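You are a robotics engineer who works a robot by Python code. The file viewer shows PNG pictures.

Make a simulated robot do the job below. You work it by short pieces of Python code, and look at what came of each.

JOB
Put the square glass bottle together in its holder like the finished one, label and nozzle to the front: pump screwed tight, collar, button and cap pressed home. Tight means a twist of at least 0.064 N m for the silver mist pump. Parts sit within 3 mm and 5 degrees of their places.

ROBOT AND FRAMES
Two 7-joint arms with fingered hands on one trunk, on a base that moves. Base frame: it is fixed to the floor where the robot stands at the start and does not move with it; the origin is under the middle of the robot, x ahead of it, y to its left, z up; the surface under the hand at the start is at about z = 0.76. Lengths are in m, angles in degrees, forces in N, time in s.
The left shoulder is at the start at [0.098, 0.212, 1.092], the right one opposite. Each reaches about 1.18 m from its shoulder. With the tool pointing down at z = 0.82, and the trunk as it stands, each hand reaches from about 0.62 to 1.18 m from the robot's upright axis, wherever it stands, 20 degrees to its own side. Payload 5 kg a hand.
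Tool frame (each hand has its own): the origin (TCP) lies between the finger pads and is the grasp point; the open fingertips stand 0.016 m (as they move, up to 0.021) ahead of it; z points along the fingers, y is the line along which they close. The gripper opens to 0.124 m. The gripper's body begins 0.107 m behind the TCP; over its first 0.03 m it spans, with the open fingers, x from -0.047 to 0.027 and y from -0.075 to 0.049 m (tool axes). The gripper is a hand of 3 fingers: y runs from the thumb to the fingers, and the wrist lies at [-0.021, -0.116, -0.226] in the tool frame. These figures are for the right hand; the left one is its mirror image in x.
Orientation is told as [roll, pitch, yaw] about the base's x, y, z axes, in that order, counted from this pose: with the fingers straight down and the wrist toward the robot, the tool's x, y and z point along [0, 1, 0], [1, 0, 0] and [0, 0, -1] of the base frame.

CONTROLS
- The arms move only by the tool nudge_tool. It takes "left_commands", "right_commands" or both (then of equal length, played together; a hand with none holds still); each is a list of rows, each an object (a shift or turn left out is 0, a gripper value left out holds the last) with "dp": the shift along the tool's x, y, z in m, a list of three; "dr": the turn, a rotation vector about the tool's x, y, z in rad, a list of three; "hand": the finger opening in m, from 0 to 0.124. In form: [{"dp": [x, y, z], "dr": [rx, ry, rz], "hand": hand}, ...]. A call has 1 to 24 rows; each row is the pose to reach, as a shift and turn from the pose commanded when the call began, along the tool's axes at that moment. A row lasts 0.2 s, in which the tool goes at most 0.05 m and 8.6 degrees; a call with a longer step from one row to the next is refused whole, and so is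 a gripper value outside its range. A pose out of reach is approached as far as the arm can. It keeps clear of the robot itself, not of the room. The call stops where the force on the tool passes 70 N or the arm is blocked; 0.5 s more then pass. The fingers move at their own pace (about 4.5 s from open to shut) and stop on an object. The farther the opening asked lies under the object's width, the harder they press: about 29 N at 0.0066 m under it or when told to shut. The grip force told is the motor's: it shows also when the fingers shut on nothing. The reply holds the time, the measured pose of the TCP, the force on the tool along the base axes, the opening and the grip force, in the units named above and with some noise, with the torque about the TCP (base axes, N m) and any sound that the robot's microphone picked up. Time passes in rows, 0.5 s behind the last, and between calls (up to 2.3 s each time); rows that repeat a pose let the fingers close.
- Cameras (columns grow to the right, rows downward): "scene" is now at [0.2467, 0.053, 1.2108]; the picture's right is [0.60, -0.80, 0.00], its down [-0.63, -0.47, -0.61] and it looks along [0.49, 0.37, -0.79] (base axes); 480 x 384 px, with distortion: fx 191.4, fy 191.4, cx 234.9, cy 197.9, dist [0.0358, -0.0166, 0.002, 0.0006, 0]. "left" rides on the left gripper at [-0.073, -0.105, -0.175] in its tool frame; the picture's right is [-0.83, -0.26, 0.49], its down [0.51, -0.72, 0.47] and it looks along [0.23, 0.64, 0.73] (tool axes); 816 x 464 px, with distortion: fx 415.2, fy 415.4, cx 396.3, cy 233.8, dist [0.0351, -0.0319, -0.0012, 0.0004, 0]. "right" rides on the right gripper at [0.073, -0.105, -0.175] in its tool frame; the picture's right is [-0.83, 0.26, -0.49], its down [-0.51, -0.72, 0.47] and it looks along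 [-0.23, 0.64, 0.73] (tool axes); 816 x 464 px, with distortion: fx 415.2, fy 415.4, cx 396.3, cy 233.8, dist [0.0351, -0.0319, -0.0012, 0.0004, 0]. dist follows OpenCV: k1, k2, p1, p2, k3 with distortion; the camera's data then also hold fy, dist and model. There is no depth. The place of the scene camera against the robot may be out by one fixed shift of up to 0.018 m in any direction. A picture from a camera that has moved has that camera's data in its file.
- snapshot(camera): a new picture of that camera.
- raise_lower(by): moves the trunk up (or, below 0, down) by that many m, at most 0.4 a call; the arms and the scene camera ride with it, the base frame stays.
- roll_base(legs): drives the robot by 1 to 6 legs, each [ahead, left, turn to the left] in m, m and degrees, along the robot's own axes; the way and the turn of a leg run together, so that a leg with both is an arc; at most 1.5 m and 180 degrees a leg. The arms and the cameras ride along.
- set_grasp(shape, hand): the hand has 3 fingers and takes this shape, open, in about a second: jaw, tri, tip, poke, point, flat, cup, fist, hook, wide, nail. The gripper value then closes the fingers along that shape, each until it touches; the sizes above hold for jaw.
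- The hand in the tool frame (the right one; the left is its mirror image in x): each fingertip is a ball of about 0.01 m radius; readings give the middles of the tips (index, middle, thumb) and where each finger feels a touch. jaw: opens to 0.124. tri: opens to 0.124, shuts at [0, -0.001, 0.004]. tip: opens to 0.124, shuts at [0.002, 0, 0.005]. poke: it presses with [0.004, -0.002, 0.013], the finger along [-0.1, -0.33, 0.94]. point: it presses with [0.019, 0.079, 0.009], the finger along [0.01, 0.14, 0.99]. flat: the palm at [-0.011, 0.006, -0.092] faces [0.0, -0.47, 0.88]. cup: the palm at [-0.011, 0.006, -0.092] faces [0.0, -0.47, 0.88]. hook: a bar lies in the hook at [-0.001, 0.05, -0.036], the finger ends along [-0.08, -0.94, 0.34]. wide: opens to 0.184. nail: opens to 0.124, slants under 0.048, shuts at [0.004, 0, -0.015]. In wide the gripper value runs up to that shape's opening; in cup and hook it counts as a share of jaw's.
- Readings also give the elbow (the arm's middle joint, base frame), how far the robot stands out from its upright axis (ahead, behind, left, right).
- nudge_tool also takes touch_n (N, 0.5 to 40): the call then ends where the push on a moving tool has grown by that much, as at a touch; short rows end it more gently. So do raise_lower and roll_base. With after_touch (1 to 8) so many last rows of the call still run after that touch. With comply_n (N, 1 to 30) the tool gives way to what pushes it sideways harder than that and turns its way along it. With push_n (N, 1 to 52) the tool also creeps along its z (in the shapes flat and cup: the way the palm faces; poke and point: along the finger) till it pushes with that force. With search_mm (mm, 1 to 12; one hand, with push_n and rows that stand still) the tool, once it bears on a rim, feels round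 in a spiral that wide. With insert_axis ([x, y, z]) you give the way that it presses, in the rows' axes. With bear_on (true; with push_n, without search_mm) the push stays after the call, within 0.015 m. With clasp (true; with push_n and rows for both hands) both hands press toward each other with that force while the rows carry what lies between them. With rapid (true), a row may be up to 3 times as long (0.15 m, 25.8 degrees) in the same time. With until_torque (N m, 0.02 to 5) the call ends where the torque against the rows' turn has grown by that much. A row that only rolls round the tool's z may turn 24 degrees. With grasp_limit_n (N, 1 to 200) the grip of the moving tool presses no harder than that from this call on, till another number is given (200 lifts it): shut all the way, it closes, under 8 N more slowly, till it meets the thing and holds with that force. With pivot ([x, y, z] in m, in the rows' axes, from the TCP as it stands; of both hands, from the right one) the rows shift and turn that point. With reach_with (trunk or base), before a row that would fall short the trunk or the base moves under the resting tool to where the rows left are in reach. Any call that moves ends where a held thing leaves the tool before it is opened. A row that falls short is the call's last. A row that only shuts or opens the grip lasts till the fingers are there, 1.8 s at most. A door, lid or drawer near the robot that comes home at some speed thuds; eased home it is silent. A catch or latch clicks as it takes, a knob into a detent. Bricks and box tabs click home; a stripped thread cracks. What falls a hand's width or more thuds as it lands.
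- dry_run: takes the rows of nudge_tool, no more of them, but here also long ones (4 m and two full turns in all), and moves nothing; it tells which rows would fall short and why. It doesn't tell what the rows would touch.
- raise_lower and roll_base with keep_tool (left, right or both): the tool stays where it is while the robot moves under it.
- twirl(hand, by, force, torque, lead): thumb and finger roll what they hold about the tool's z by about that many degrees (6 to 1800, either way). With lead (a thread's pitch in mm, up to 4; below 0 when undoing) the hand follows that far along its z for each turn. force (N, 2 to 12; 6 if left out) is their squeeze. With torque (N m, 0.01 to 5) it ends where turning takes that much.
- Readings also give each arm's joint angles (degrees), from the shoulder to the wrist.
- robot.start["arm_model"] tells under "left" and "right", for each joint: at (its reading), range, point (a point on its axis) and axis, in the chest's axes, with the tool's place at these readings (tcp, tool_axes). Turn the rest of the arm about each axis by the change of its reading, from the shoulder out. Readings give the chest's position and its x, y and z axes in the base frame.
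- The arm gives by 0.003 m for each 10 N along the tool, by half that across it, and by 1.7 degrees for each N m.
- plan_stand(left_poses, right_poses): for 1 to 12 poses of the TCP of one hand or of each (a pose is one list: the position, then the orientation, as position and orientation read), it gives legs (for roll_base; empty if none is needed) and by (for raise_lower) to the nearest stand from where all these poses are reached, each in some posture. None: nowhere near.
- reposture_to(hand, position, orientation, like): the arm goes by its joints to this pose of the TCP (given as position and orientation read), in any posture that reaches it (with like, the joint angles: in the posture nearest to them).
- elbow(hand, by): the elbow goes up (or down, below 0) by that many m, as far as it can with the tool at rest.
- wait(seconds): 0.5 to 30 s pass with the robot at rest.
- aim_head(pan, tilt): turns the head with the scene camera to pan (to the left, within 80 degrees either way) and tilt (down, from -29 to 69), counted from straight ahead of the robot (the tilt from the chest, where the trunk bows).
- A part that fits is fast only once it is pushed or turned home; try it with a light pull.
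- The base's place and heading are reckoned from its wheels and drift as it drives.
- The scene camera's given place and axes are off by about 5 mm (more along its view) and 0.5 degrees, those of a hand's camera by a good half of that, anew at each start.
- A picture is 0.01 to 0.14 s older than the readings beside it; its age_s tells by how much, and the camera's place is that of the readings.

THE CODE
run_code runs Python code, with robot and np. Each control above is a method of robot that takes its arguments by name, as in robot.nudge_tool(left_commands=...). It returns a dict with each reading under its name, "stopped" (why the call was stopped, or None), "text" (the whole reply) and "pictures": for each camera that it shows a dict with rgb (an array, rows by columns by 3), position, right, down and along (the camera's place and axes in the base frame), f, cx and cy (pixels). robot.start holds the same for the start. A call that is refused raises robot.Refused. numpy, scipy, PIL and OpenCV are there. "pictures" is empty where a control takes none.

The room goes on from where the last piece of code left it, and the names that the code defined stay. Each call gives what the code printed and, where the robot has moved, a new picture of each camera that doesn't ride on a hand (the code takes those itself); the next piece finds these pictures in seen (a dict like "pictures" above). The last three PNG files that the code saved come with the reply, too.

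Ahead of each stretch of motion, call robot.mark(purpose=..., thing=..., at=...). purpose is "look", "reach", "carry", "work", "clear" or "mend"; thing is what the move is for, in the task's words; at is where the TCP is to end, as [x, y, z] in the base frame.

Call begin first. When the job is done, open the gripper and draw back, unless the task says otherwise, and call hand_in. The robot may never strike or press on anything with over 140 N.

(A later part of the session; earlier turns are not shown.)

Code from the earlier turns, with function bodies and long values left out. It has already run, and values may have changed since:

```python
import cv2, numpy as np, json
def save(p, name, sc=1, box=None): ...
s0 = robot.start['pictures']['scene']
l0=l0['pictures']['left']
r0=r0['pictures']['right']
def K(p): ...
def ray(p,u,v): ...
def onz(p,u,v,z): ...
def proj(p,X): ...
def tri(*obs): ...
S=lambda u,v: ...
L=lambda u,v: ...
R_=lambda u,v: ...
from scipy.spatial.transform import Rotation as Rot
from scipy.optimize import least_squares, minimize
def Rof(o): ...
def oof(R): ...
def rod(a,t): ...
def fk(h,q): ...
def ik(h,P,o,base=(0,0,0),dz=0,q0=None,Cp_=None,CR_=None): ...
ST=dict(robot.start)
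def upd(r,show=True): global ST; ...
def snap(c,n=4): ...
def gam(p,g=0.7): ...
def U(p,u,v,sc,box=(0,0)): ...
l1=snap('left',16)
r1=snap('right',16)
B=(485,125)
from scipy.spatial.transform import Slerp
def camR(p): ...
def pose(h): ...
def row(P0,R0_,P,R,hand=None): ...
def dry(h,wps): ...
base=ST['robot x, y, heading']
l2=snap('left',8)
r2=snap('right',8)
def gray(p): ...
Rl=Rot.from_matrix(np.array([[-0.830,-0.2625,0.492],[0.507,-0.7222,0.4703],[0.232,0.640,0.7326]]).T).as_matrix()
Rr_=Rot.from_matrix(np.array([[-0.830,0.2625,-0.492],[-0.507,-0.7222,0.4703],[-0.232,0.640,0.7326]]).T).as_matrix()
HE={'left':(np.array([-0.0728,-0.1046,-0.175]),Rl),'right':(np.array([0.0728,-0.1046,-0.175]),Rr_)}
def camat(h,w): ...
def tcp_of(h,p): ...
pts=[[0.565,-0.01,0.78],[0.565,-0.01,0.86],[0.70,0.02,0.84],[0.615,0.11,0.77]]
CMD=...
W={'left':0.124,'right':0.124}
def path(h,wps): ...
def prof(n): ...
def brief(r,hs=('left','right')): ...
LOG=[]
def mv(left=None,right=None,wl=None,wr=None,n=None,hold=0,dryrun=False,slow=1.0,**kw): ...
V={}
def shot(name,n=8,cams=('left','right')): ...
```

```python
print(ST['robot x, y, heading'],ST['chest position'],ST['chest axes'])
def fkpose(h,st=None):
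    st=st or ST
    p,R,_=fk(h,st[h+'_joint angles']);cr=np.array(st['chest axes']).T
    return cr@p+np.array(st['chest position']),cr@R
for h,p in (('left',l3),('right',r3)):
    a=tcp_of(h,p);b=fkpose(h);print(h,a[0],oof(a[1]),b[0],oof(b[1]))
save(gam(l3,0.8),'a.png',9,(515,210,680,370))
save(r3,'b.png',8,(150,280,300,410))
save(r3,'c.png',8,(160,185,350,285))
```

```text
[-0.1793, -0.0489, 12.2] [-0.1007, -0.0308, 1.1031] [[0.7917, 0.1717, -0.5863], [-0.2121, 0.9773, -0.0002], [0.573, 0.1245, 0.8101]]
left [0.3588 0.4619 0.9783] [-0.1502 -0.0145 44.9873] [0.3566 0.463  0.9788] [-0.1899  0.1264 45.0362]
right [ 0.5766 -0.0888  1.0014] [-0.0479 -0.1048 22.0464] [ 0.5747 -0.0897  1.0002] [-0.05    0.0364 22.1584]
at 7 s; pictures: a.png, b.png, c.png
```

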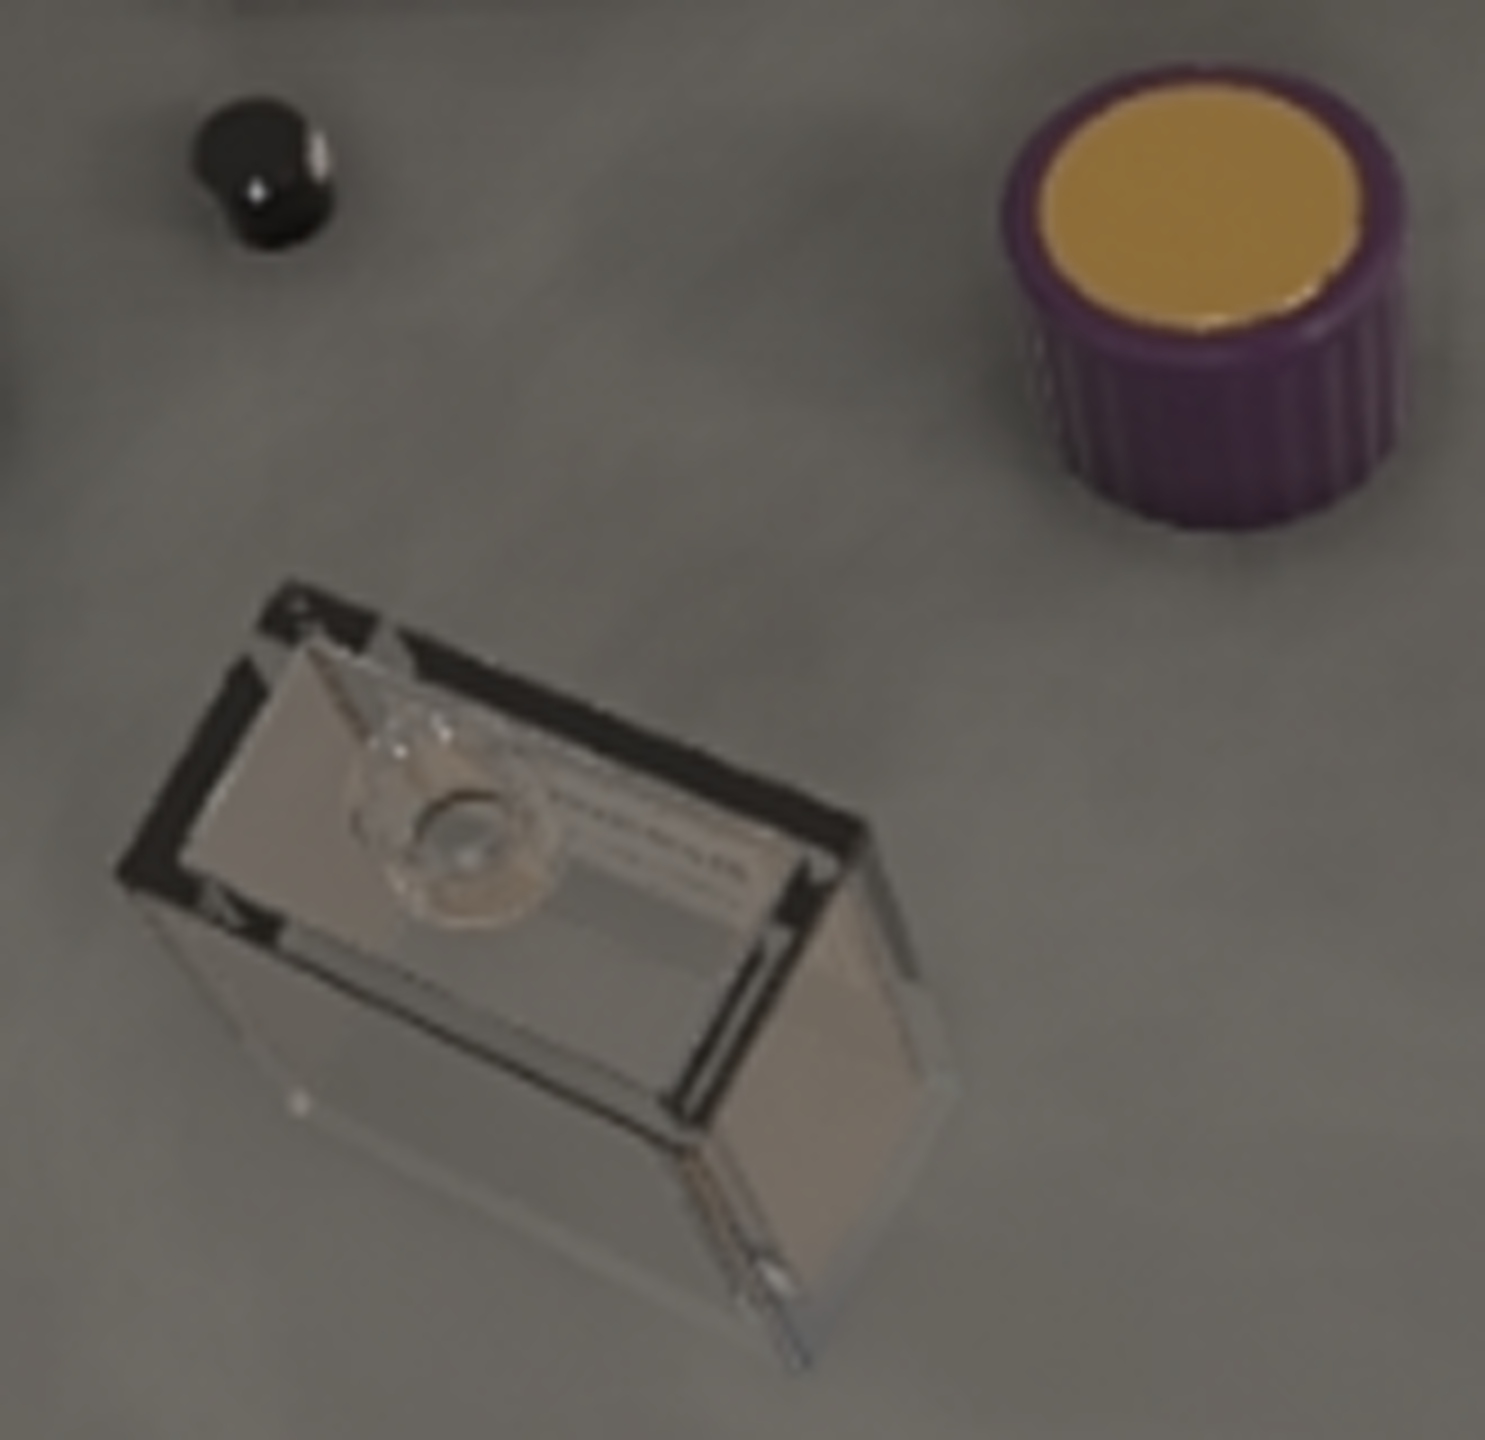

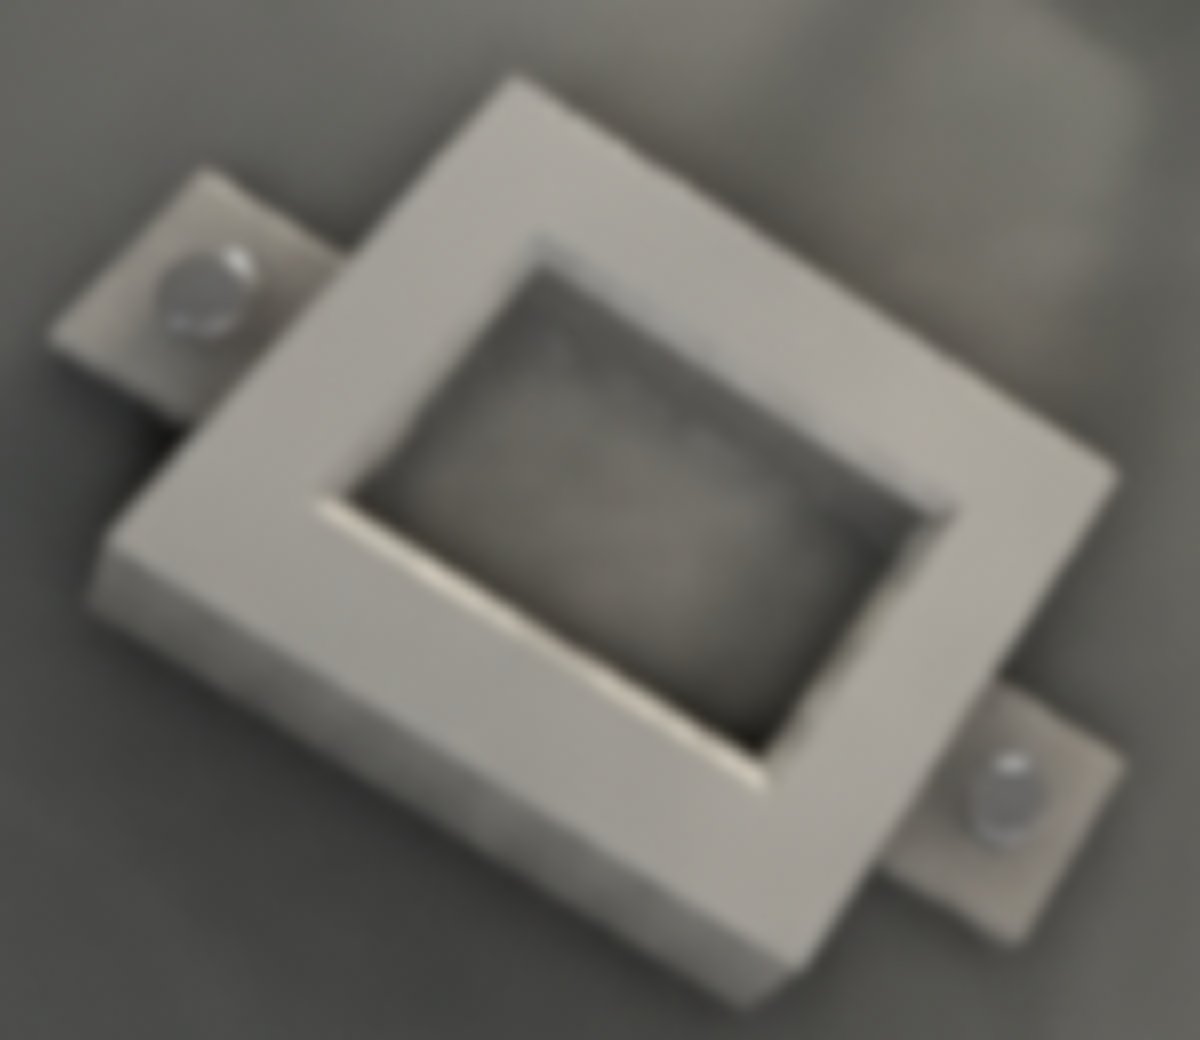

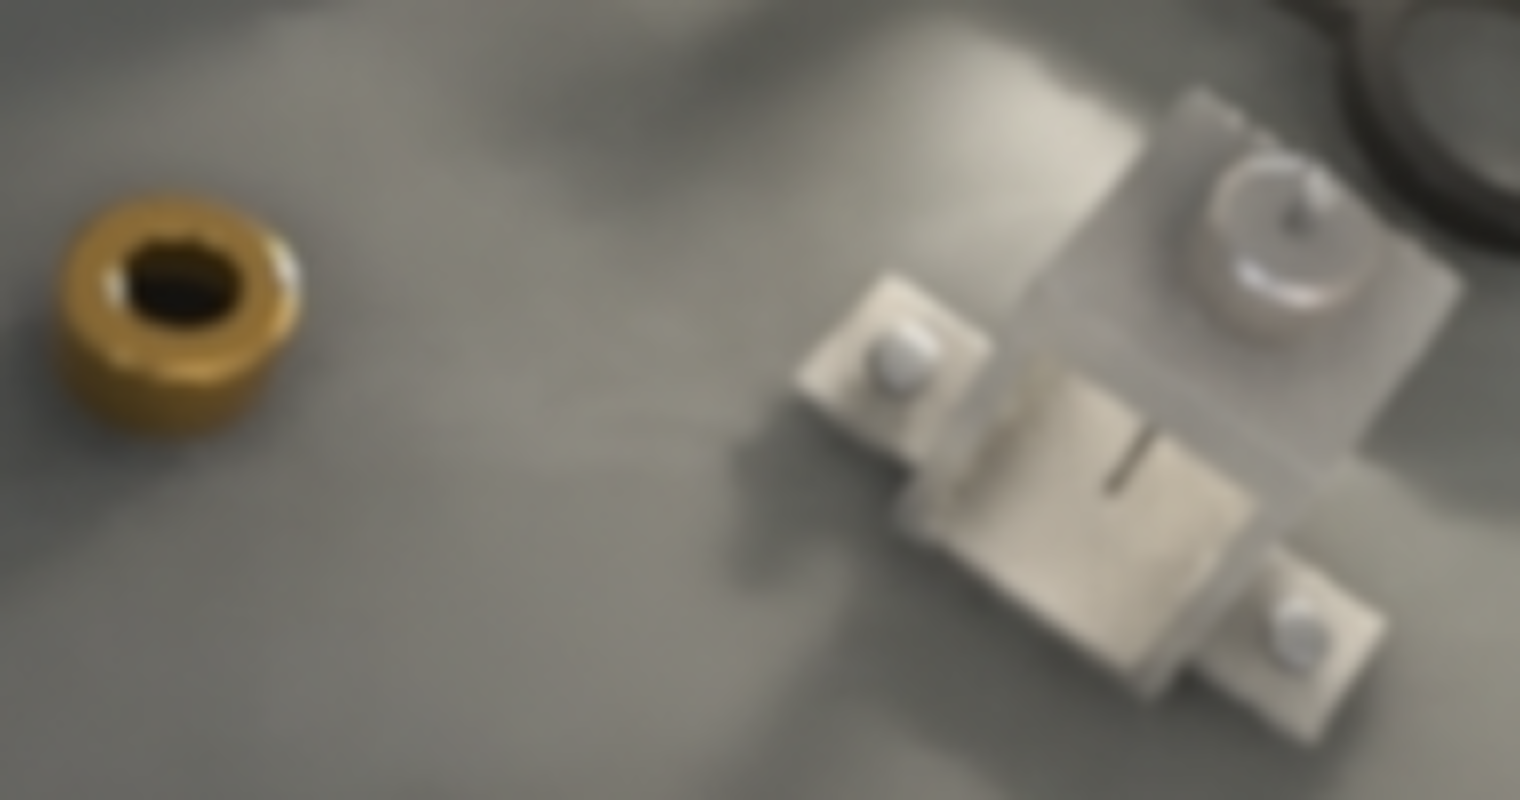

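```python
l12=dict(l2)
for k in ('position','right','down','along'): l12[k]=(l1[k]+l2[k])/2
r12=dict(r2)
for k in ('position','right','down','along'): r12[k]=(r1[k]+r2[k])/2
B3=(515,210)
def boxpt(x,s):
    c,sn=np.cos(np.radians(x[2])),np.sin(np.radians(x[2]))
    a,b=s[0]*x[3]/2,s[1]*x[4]/2
    return [x[0]+c*a-sn*b,x[1]+sn*a+c*b,x[5] if s[2] else x[6]]
def fitbox(obs,x0,fix={}):
    def res(x):
        return np.r_[np.concatenate([proj(o[0],boxpt(x,s))[0]-o[1:] for s,o in obs]),[(x[i]-v)*1e4 for i,v in fix.items()]]
    s=least_squares(res,x0,x_scale=[1e-3,1e-3,1,1e-3,1e-3,1e-3,1e-3]);print(s.x,'rms px',np.sqrt(np.mean(s.fun**2)).round(2));return s.x
ob3=[((1,1,1),U(l3,287,578,9,B3)),((1,-1,1),U(l3,872,820,9,B3)),((-1,-1,1),U(l3,695,1160,9,B3)),((-1,1,1),U(l3,112,882,9,B3)),((-1,1,0),U(l3,293,1108,9,B3)),((-1,-1,0),U(l3,805,1372,9,B3)),((1,-1,0),U(l3,965,1090,9,B3))]
ob1=[((1,1,1),U(l12,472,605,9,B)),((1,-1,1),U(l12,947,508,9,B)),((-1,-1,1),U(l12,980,742,9,B)),((-1,1,1),U(l12,495,833,9,B)),((-1,1,0),U(l12,628,1108,9,B)),((-1,-1,0),U(l12,1068,1030,9,B))]
x0=[0.434,0.424,-11,0.031,0.052,0.83,0.76]
fitbox(ob3+ob1,x0);fitbox(ob3,x0,{6:0.76});fitbox(ob1,x0,{6:0.76})
H3=(150,280)
oh3=[((1,1,1),U(r3,516,70,8,H3)),((1,-1,1),U(r3,1123,474,8,H3)),((-1,-1,1),U(r3,800,972,8,H3)),((-1,1,1),U(r3,106,546,8,H3)),((-1,1,0),U(r3,82,606,8,H3)),((-1,-1,0),U(r3,748,1018,8,H3))]
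fitbox(oh3,[0.565,-0.01,15,0.06,0.08,0.78,0.76],{6:0.76})
print('cap',tri(U(l12,829,203,9,B),U(l3,1201,205,9,B3)))
print('button',tri(U(l12,182,558,9,B),U(l3,252,148,9,B3)))
print('collar',tri(U(r12,200,697,7,(240,290)),U(r3,183,282,8,(160,185))))
print('pump top',tri(U(r12,1060,494,7,(240,290)),U(r3,1297,222,8,(160,185))))
print('flask top',tri(U(l12,725,372,1.5),U(l3,665,457,1.5)),'beaker top',tri(U(l12,690,311,1.5),U(l3,699,347,1.5)))
print('table corner',tri(U(l12,725,524,1.5),U(l3,619,583,1.5)))
```

```text
[  0.4345   0.4237 -11.151    0.0318   0.0518   0.8298   0.7592] rms px 0.42
[  0.4345   0.4237 -11.1138   0.0315   0.0516   0.8299   0.76  ] rms px 0.34
[  0.4339   0.4236 -11.3113   0.0323   0.0521   0.8306   0.76  ] rms px 0.32
[ 0.5777 -0.0245 15.2372  0.065   0.0844  0.7854  0.76  ] rms px 0.23
cap (array([0.5214, 0.3891, 0.797 ]), [0.0003, 0.0003])
button (array([0.5258, 0.484 , 0.7726]), [0.0002, 0.0002])
collar (array([0.6213, 0.1002, 0.7802]), [0.0001, 0.0001])
pump top (array([0.7046, 0.0159, 0.8451]), [0.0, 0.0])
flask top (array([0.4024, 0.5152, 0.844 ]), [0.0006, 0.0006]) beaker top (array([0.4852, 0.5371, 0.8187]), [0.0004, 0.0004])
table corner (array([0.3284, 0.5627, 0.7561]), [0.0006, 0.0006])
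at 7 s; pictures: none, as the robot has not moved
```

```python
def meas(h,p=None):
    p=p or robot.snapshot(camera=h)['pictures'][h]
    a=tcp_of(h,p);b=pose(h)
    return (a[0]+b[0])/2,Rot.from_matrix([a[1],b[1]]).mean().as_matrix()
def rep(h):
    m=meas(h);print(h,'meas',m[0],oof(m[1]).round(2),'minus cmd',m[0]-CMD[h][0])
yb=78.85
xt=Rof([0,0,yb])[:,0]
Pb=np.array([0.4345,0.4237,0.815])-0.002*xt
r=mv(left=[Pb[0],Pb[1],0.885,0,0,yb],right=[0.56,-0.24,0.92,0,0,35],wl=0.08)
shot('4');rep('left');rep('right')
save(gam(l4),'l.png',1.5);save(r4,'r.png',1.5)
```

```text
t 9.2 stopped: None
   left_position: [0.4356, 0.4249, 0.886]
   left_orientation: [-0.1, 0.1, 78.9]
   left_force: [-0.7, -0.1, 1.0]
   left_moment: [0.01, 0.01, -0.01]
   left_width: 0.0804
   left_grip_force: 0.1
   left_shape: jaw
   left_fingertips: [[-0.0083, 0.0493, 0.0052], [0.0155, 0.0504, 0.0051], [0.0003, -0.0505, 0.0045]]
   left_joint angles: [-10.4, 136.1, 36.2, 117.7, 78.8, -82.3, 131.1]
   left_elbow: [0.0777, 0.5463, 1.3189]
   right_position: [0.5601, -0.2413, 0.9207]
   right_orientation: [-0.1, -0.3, 35.0]
   right_force: [0.1, -0.8, 0.0]
   right_moment: [0.02, 0.02, 0.03]
   right_width: 0.1236
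   right_grip_force: 0.1
   right_shape: jaw
   right_fingertips: [[0.0093, 0.0712, 0.0049], [-0.0159, 0.0726, 0.0039], [0.0, -0.0723, 0.002]]
   right_joint angles: [90.3, 73.8, -41.8, 119.7, 76.4, -71.1, 19.1]
   right_elbow: [0.1967, -0.6475, 1.0235]
   left joints allow a turn about the tool's z of: [280.0, -60.0]
   right joints allow a turn about the tool's z of: [150.0, -190.0]
left meas [0.4362 0.4247 0.8859] [-0.15  0.05 79.  ] minus cmd [-0.0003  0.0014  0.0009]
right meas [ 0.5599 -0.241   0.9218] [-0.13 -0.33 35.02] minus cmd [-0.0001 -0.001   0.0018]
at 9 s; pictures: scene, l.png, r.png
```

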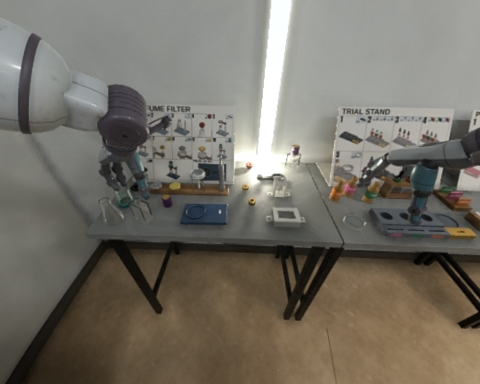

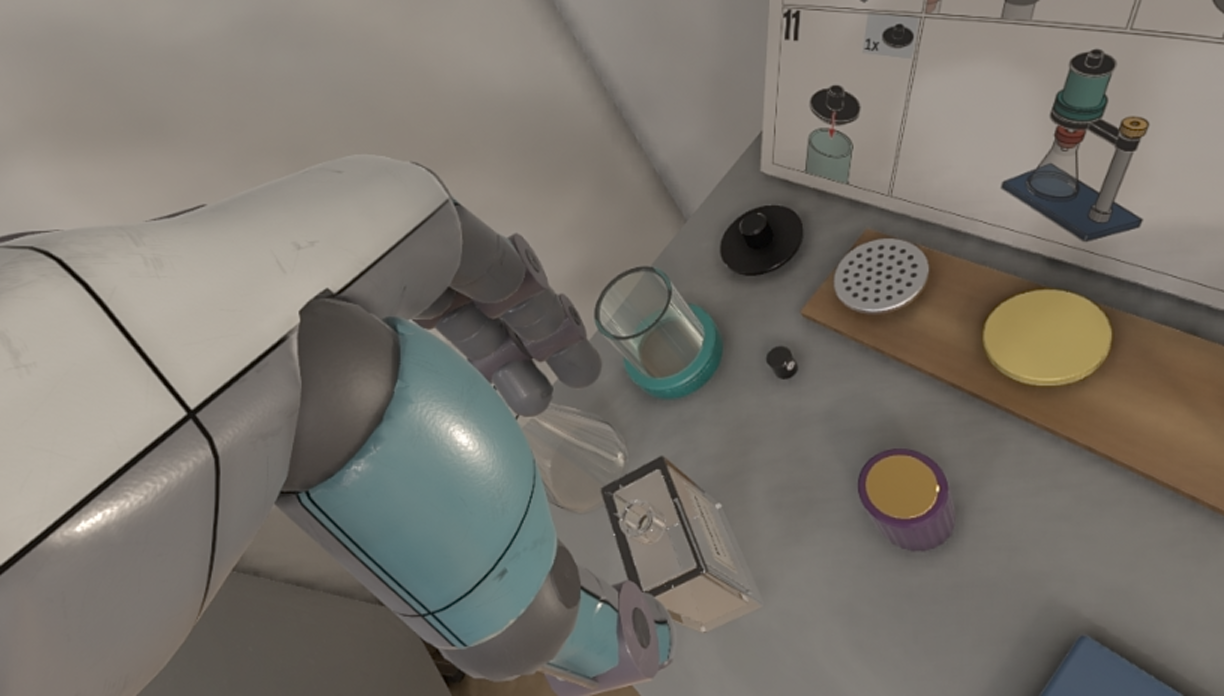

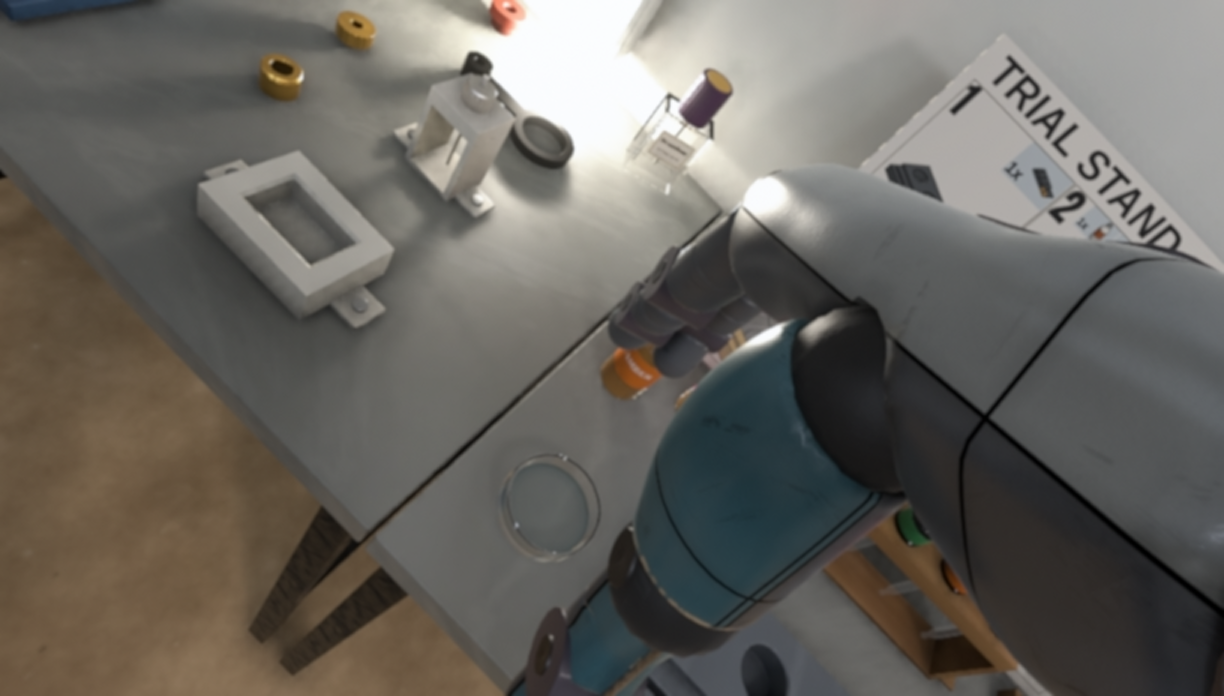

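```python
save(gam(l4,0.8),'a.png',9,(390,295,520,430))
save(gam(l4,0.6),'b.png',20,(500,220,545,265))
save(r4,'c.png',5,(250,20,510,160))
```

```text
at 9 s; pictures: a.png, b.png, c.png
```

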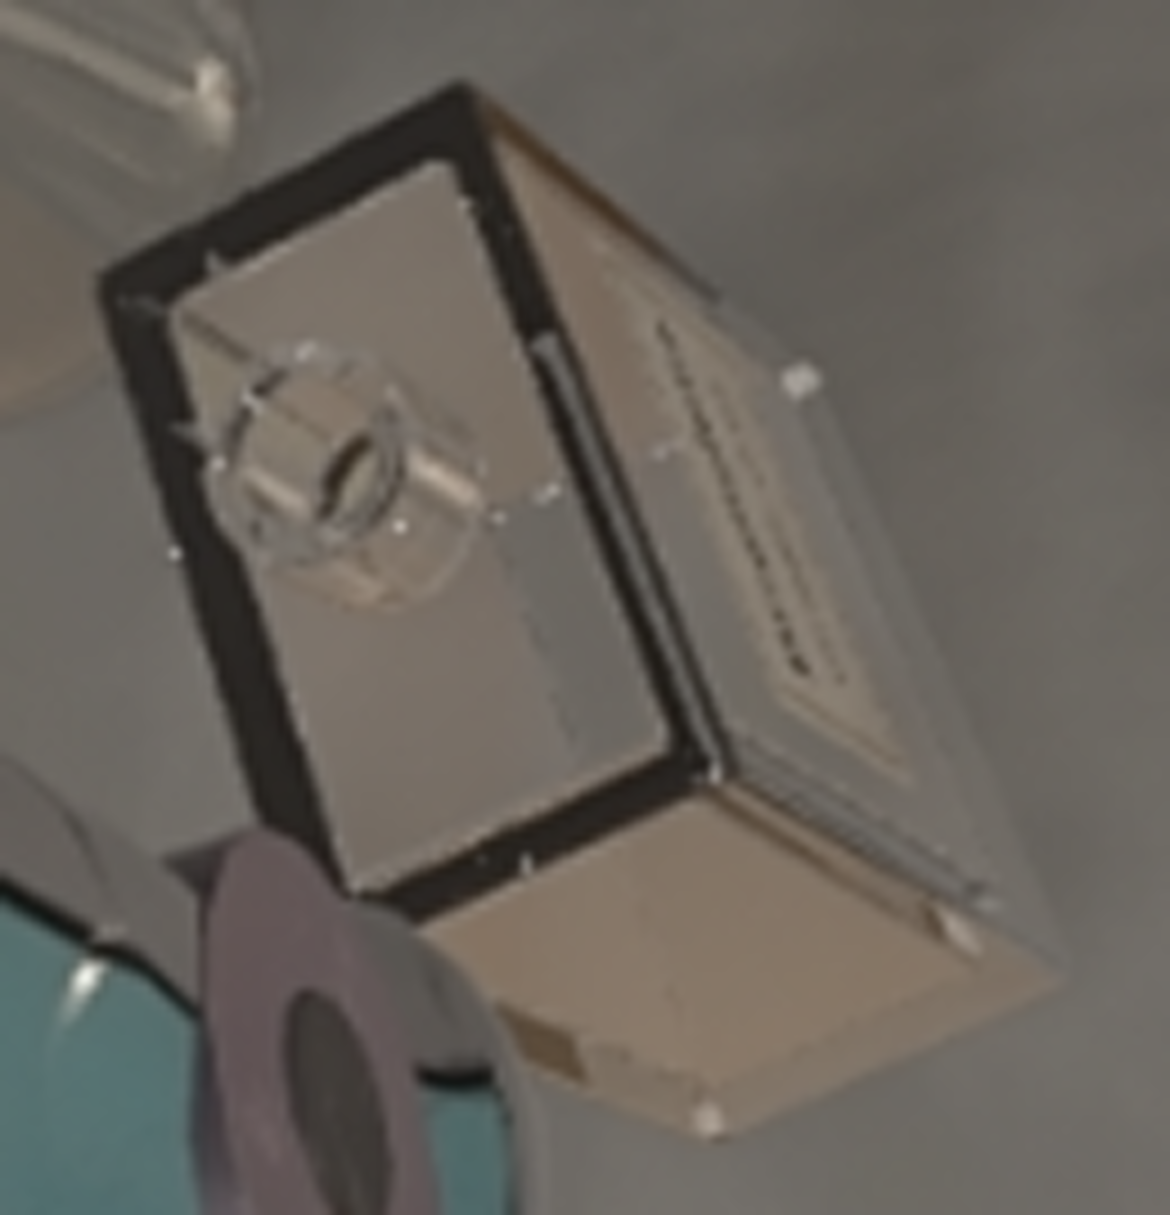

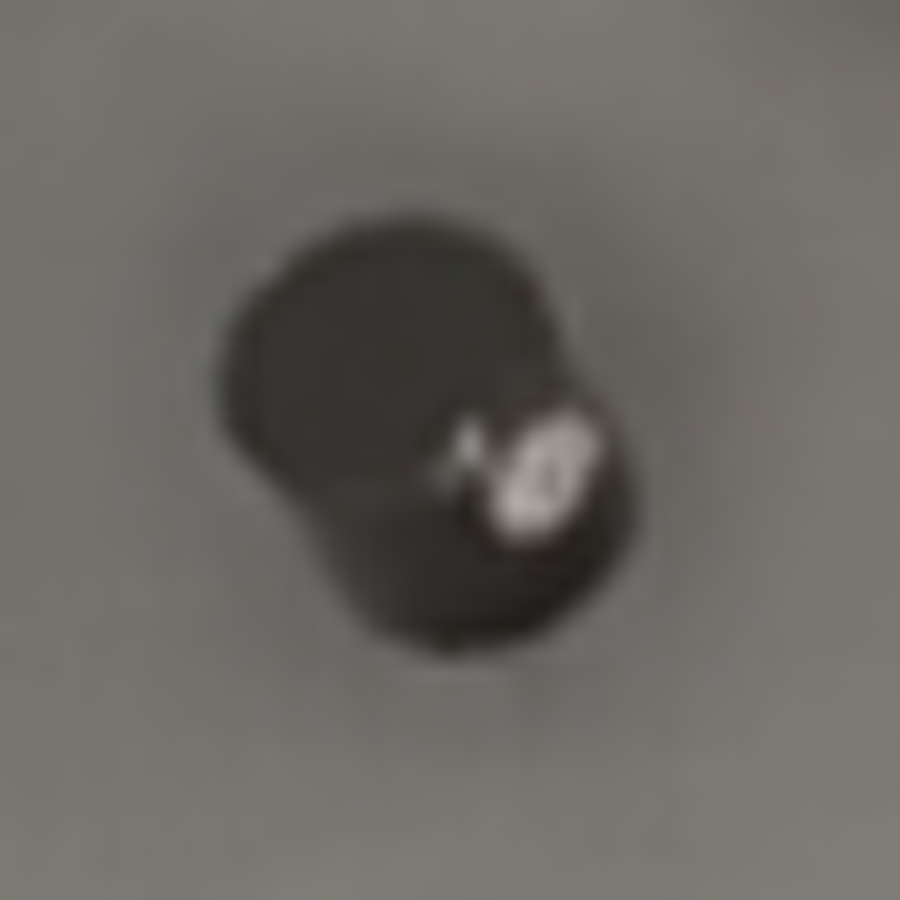

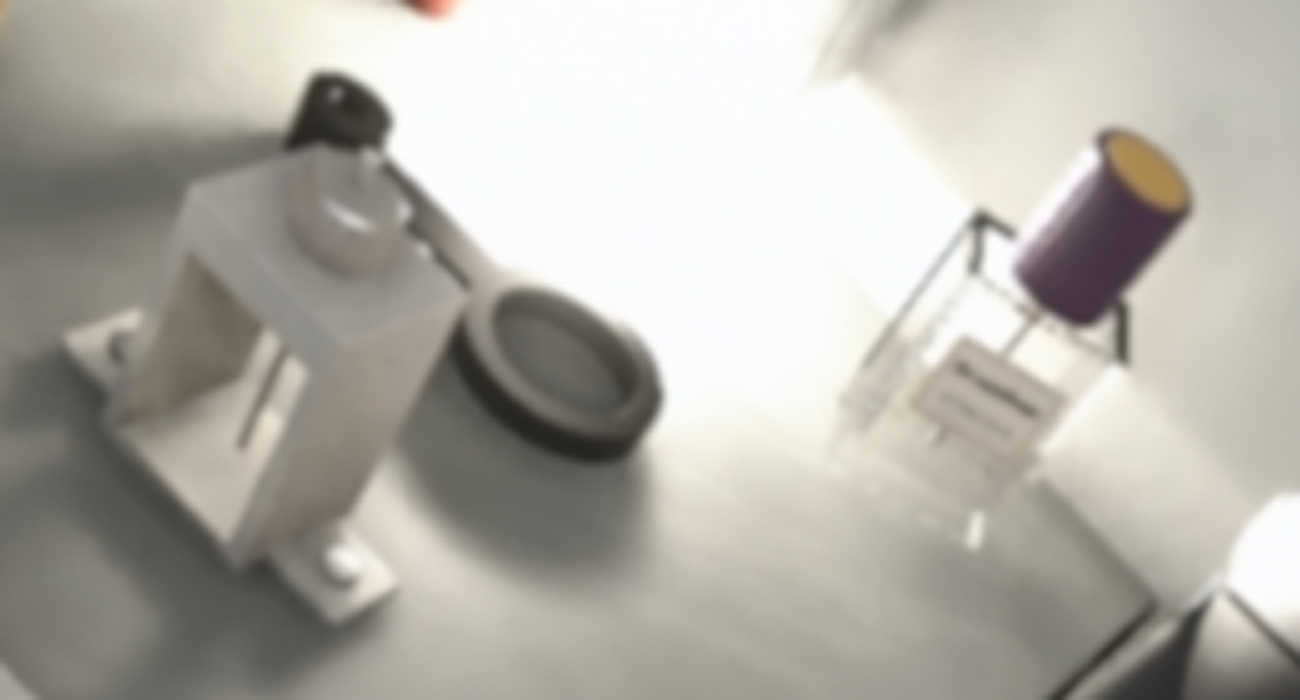

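```python
B4=(390,295)
ob4=[((1,1,1),U(l4,464,72,9,B4)),((1,-1,1),U(l4,738,775,9,B4)),((-1,1,1),U(l4,90,280,9,B4)),((1,1,0),U(l4,815,372,9,B4)),((-1,-1,0),U(l4,715,1145,9,B4)),((1,-1,0),U(l4,1078,980,9,B4))]
xb=fitbox(ob4,x0,{6:0.76});fitbox(ob4,x0,{3:0.032,4:0.052});fitbox(ob4+ob3+ob1,x0)
bt=tri(U(l12,182,558,9,B),U(l3,252,148,9,B3),U(l4,387,358,20,(500,220)));print('button',bt)
nz=tri(U(l3,319,155,9,B3),U(l4,545,477,20,(500,220)));print('nozzle',nz,np.degrees(np.arctan2(*(nz[0]-bt[0])[[1,0]])))
print('cap',tri(U(l12,829,203,9,B),U(l3,1201,205,9,B3),U(l4,902,486,1.5)))
print('fin cap',tri(U(r3,685,219,1.5),U(r4,1145,168,5,(250,20)),R_(495,409)))
print('pump top',tri(U(r12,1060,494,7,(240,290)),U(r3,1297,222,8,(160,185)),U(r4,360,190,5,(250,20))))
print('stem top',tri(U(r12,1080,480,7,(240,290)),U(r3,1317,187,8,(160,185)),U(r4,373,157,5,(250,20))))
print('tube end',tri(U(r3,1112,490,8,(160,185)),U(r4,242,445,5,(250,20))))
save(r4,'b.png',8,(120,90,275,230))
```

```text
[  0.4337   0.425  -11.2424   0.0317   0.0518   0.8321   0.76  ] rms px 0.18
[  0.4334   0.4255 -11.2671   0.032    0.052    0.831    0.7586] rms px 0.18
[  0.4337   0.4239 -10.971    0.0316   0.0517   0.8322   0.7615] rms px 0.79
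button (array([0.5251, 0.4841, 0.7743]), [0.0008, 0.0005, 0.0011])
nozzle (array([0.5266, 0.4772, 0.7728]), [0.0005, 0.0005]) -78.07715252488839
cap (array([0.5206, 0.3895, 0.7985]), [0.0007, 0.0004, 0.0009])
fin cap (array([ 0.9189, -0.0145,  0.8729]), [0.0003, 0.0008, 0.0007])
pump top (array([0.7057, 0.0157, 0.8429]), [0.0005, 0.0008, 0.0007])
stem top (array([0.7057, 0.0163, 0.8505]), [0.0005, 0.0008, 0.0007])
tube end (array([0.7055, 0.0156, 0.7699]), [0.0002, 0.0002])
at 9 s; pictures: b.png
```

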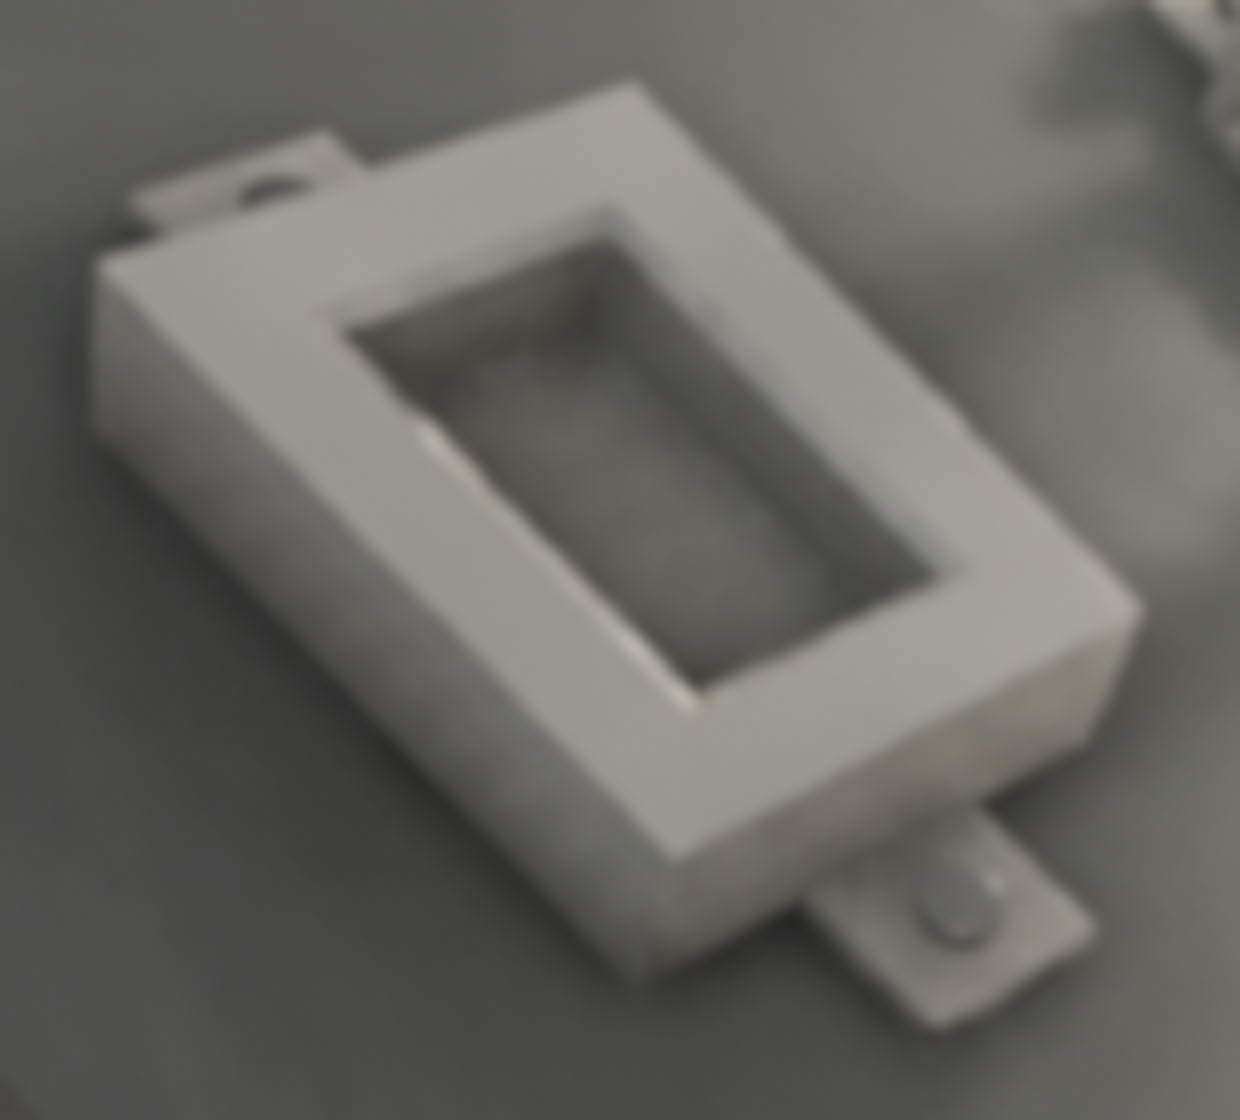

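```python
H4=(120,90)
oh4=[((1,1,1),U(r4,634,76,8,H4)),((1,-1,1),U(r4,1146,606,8,H4)),((-1,-1,1),U(r4,676,863,8,H4)),((-1,1,1),U(r4,96,264,8,H4)),((-1,1,0),U(r4,88,428,8,H4)),((-1,-1,0),U(r4,636,992,8,H4)),((1,-1,0),U(r4,1088,745,8,H4))]
xh0=[0.577,-0.024,15,0.065,0.084,0.785,0.76]
fitbox(oh4,xh0,{6:0.76});xh=fitbox(oh4+oh3,xh0)
Pb=np.array([0.4338,0.4245,0.816])-0.0025*xt-[ -0.0003,0.0012,0.0005]
r=mv(left=[*Pb,0,0,78.75],n=5)
rep('left')
shot('5',cams=('left',))
save(gam(l5),'l.png',1.5)
```

```text
[ 0.5769 -0.0246 15.5189  0.0642  0.0835  0.7869  0.76  ] rms px 0.27
[ 0.5771 -0.0245 15.3609  0.0643  0.0839  0.7869  0.76  ] rms px 0.37
t 10.7 stopped: None
   left_position: [0.4354, 0.4231, 0.8154]
   left_orientation: [0.0, 0.1, 78.8]
   left_force: [0.2, -0.3, -0.6]
   left_moment: [-0.03, 0.0, 0.01]
   left_width: 0.0804
   left_grip_force: 0.0
   left_shape: jaw
   left_fingertips: [[-0.0083, 0.0493, 0.0052], [0.0155, 0.0504, 0.0051], [0.0003, -0.0505, 0.0045]]
   left_joint angles: [-19.0, 135.3, 37.8, 117.5, 72.3, -81.5, 135.5]
   left_elbow: [0.1039, 0.5582, 1.2761]
   left joints allow a turn about the tool's z of: [90.0, -60.0]
left meas [0.4355 0.4227 0.8155] [-0.01  0.11 78.87] minus cmd [-0.0011 -0.0001  0.    ]
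at 11 s; pictures: scene, l.png
```

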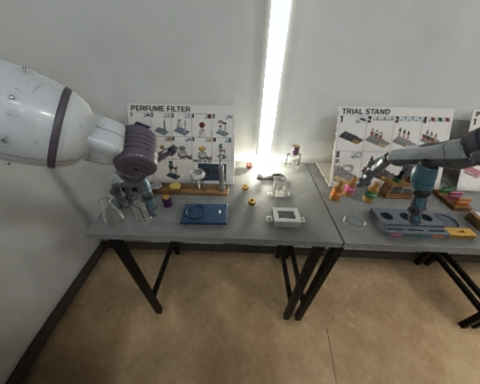

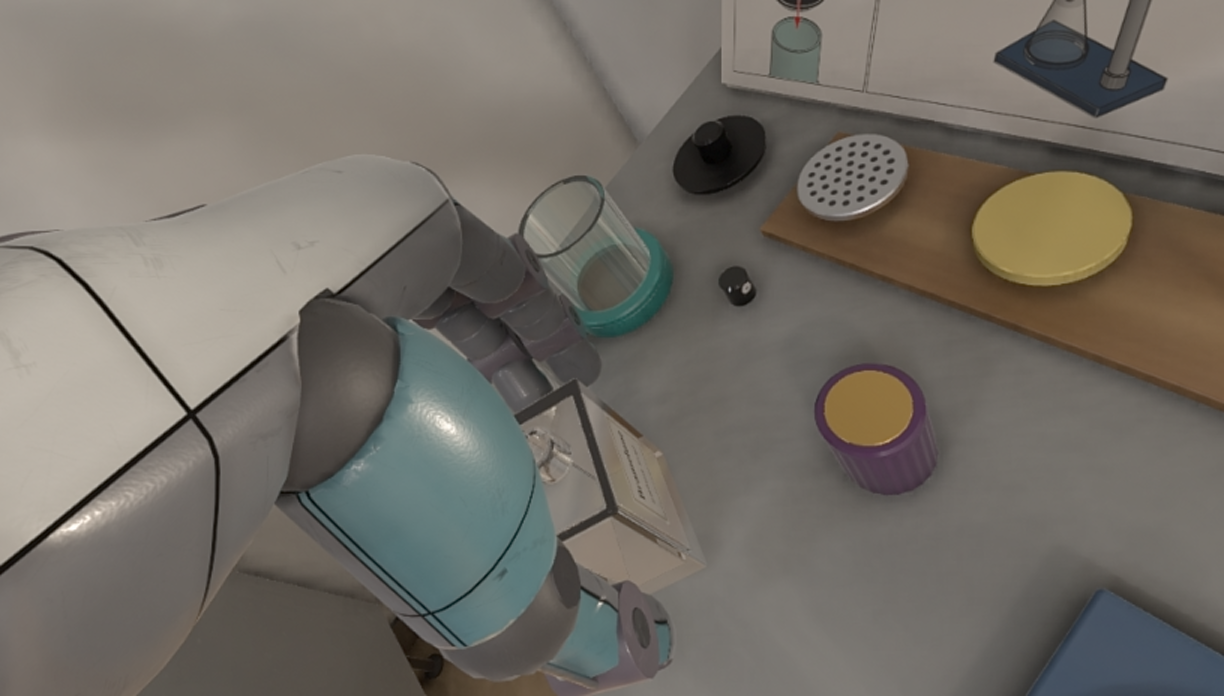

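```python
def grip(h,w,n=1,**kw):
    r=upd(robot.nudge_tool(**{h+'_commands':[{'hand':w}]*n},**kw),False);W[h]=w
    LOG.append((dict(ST),{k:(CMD[k][0].copy(),CMD[k][1].copy()) for k in CMD}));brief(r,(h,));return r
r=grip('left',0.042,grasp_limit_n=16)
rep('left')
shot('6',cams=('left',))
save(gam(l5),'a.png',7,(320,230,490,410));save(gam(l6),'b.png',7,(320,230,490,410))
```

```text
t 12.3 stopped: None
   left_position: [0.4354, 0.4233, 0.8152]
   left_orientation: [0.0, 0.1, 78.8]
   left_force: [-0.3, 1.0, 0.4]
   left_mean force: [-0.04, 0.12, 0.01]
   left_moment: [0.06, 0.01, 0.0]
   left_width: 0.0461
   left_grip_force: 16.0
   left_shape: jaw
   left_fingertips: [[-0.0088, 0.0303, 0.0052], [0.0157, 0.0318, 0.0053], [0.0002, -0.0352, 0.0026]]
   left_touch: [[-0.0085, 0.0247, 0.0052], [0.0163, 0.0248, 0.0052], [0.0001, -0.0268, 0.0025]]
   left_joint angles: [-19.0, 135.3, 37.8, 117.5, 72.2, -81.5, 135.6]
   left_elbow: [0.1039, 0.5582, 1.2761]
   left joints allow a turn about the tool's z of: [90.0, -60.0]
left meas [0.4354 0.4229 0.8153] [-0.02  0.1  78.87] minus cmd [-0.0012  0.0001 -0.0002]
at 12 s; pictures: scene, a.png, b.png
```

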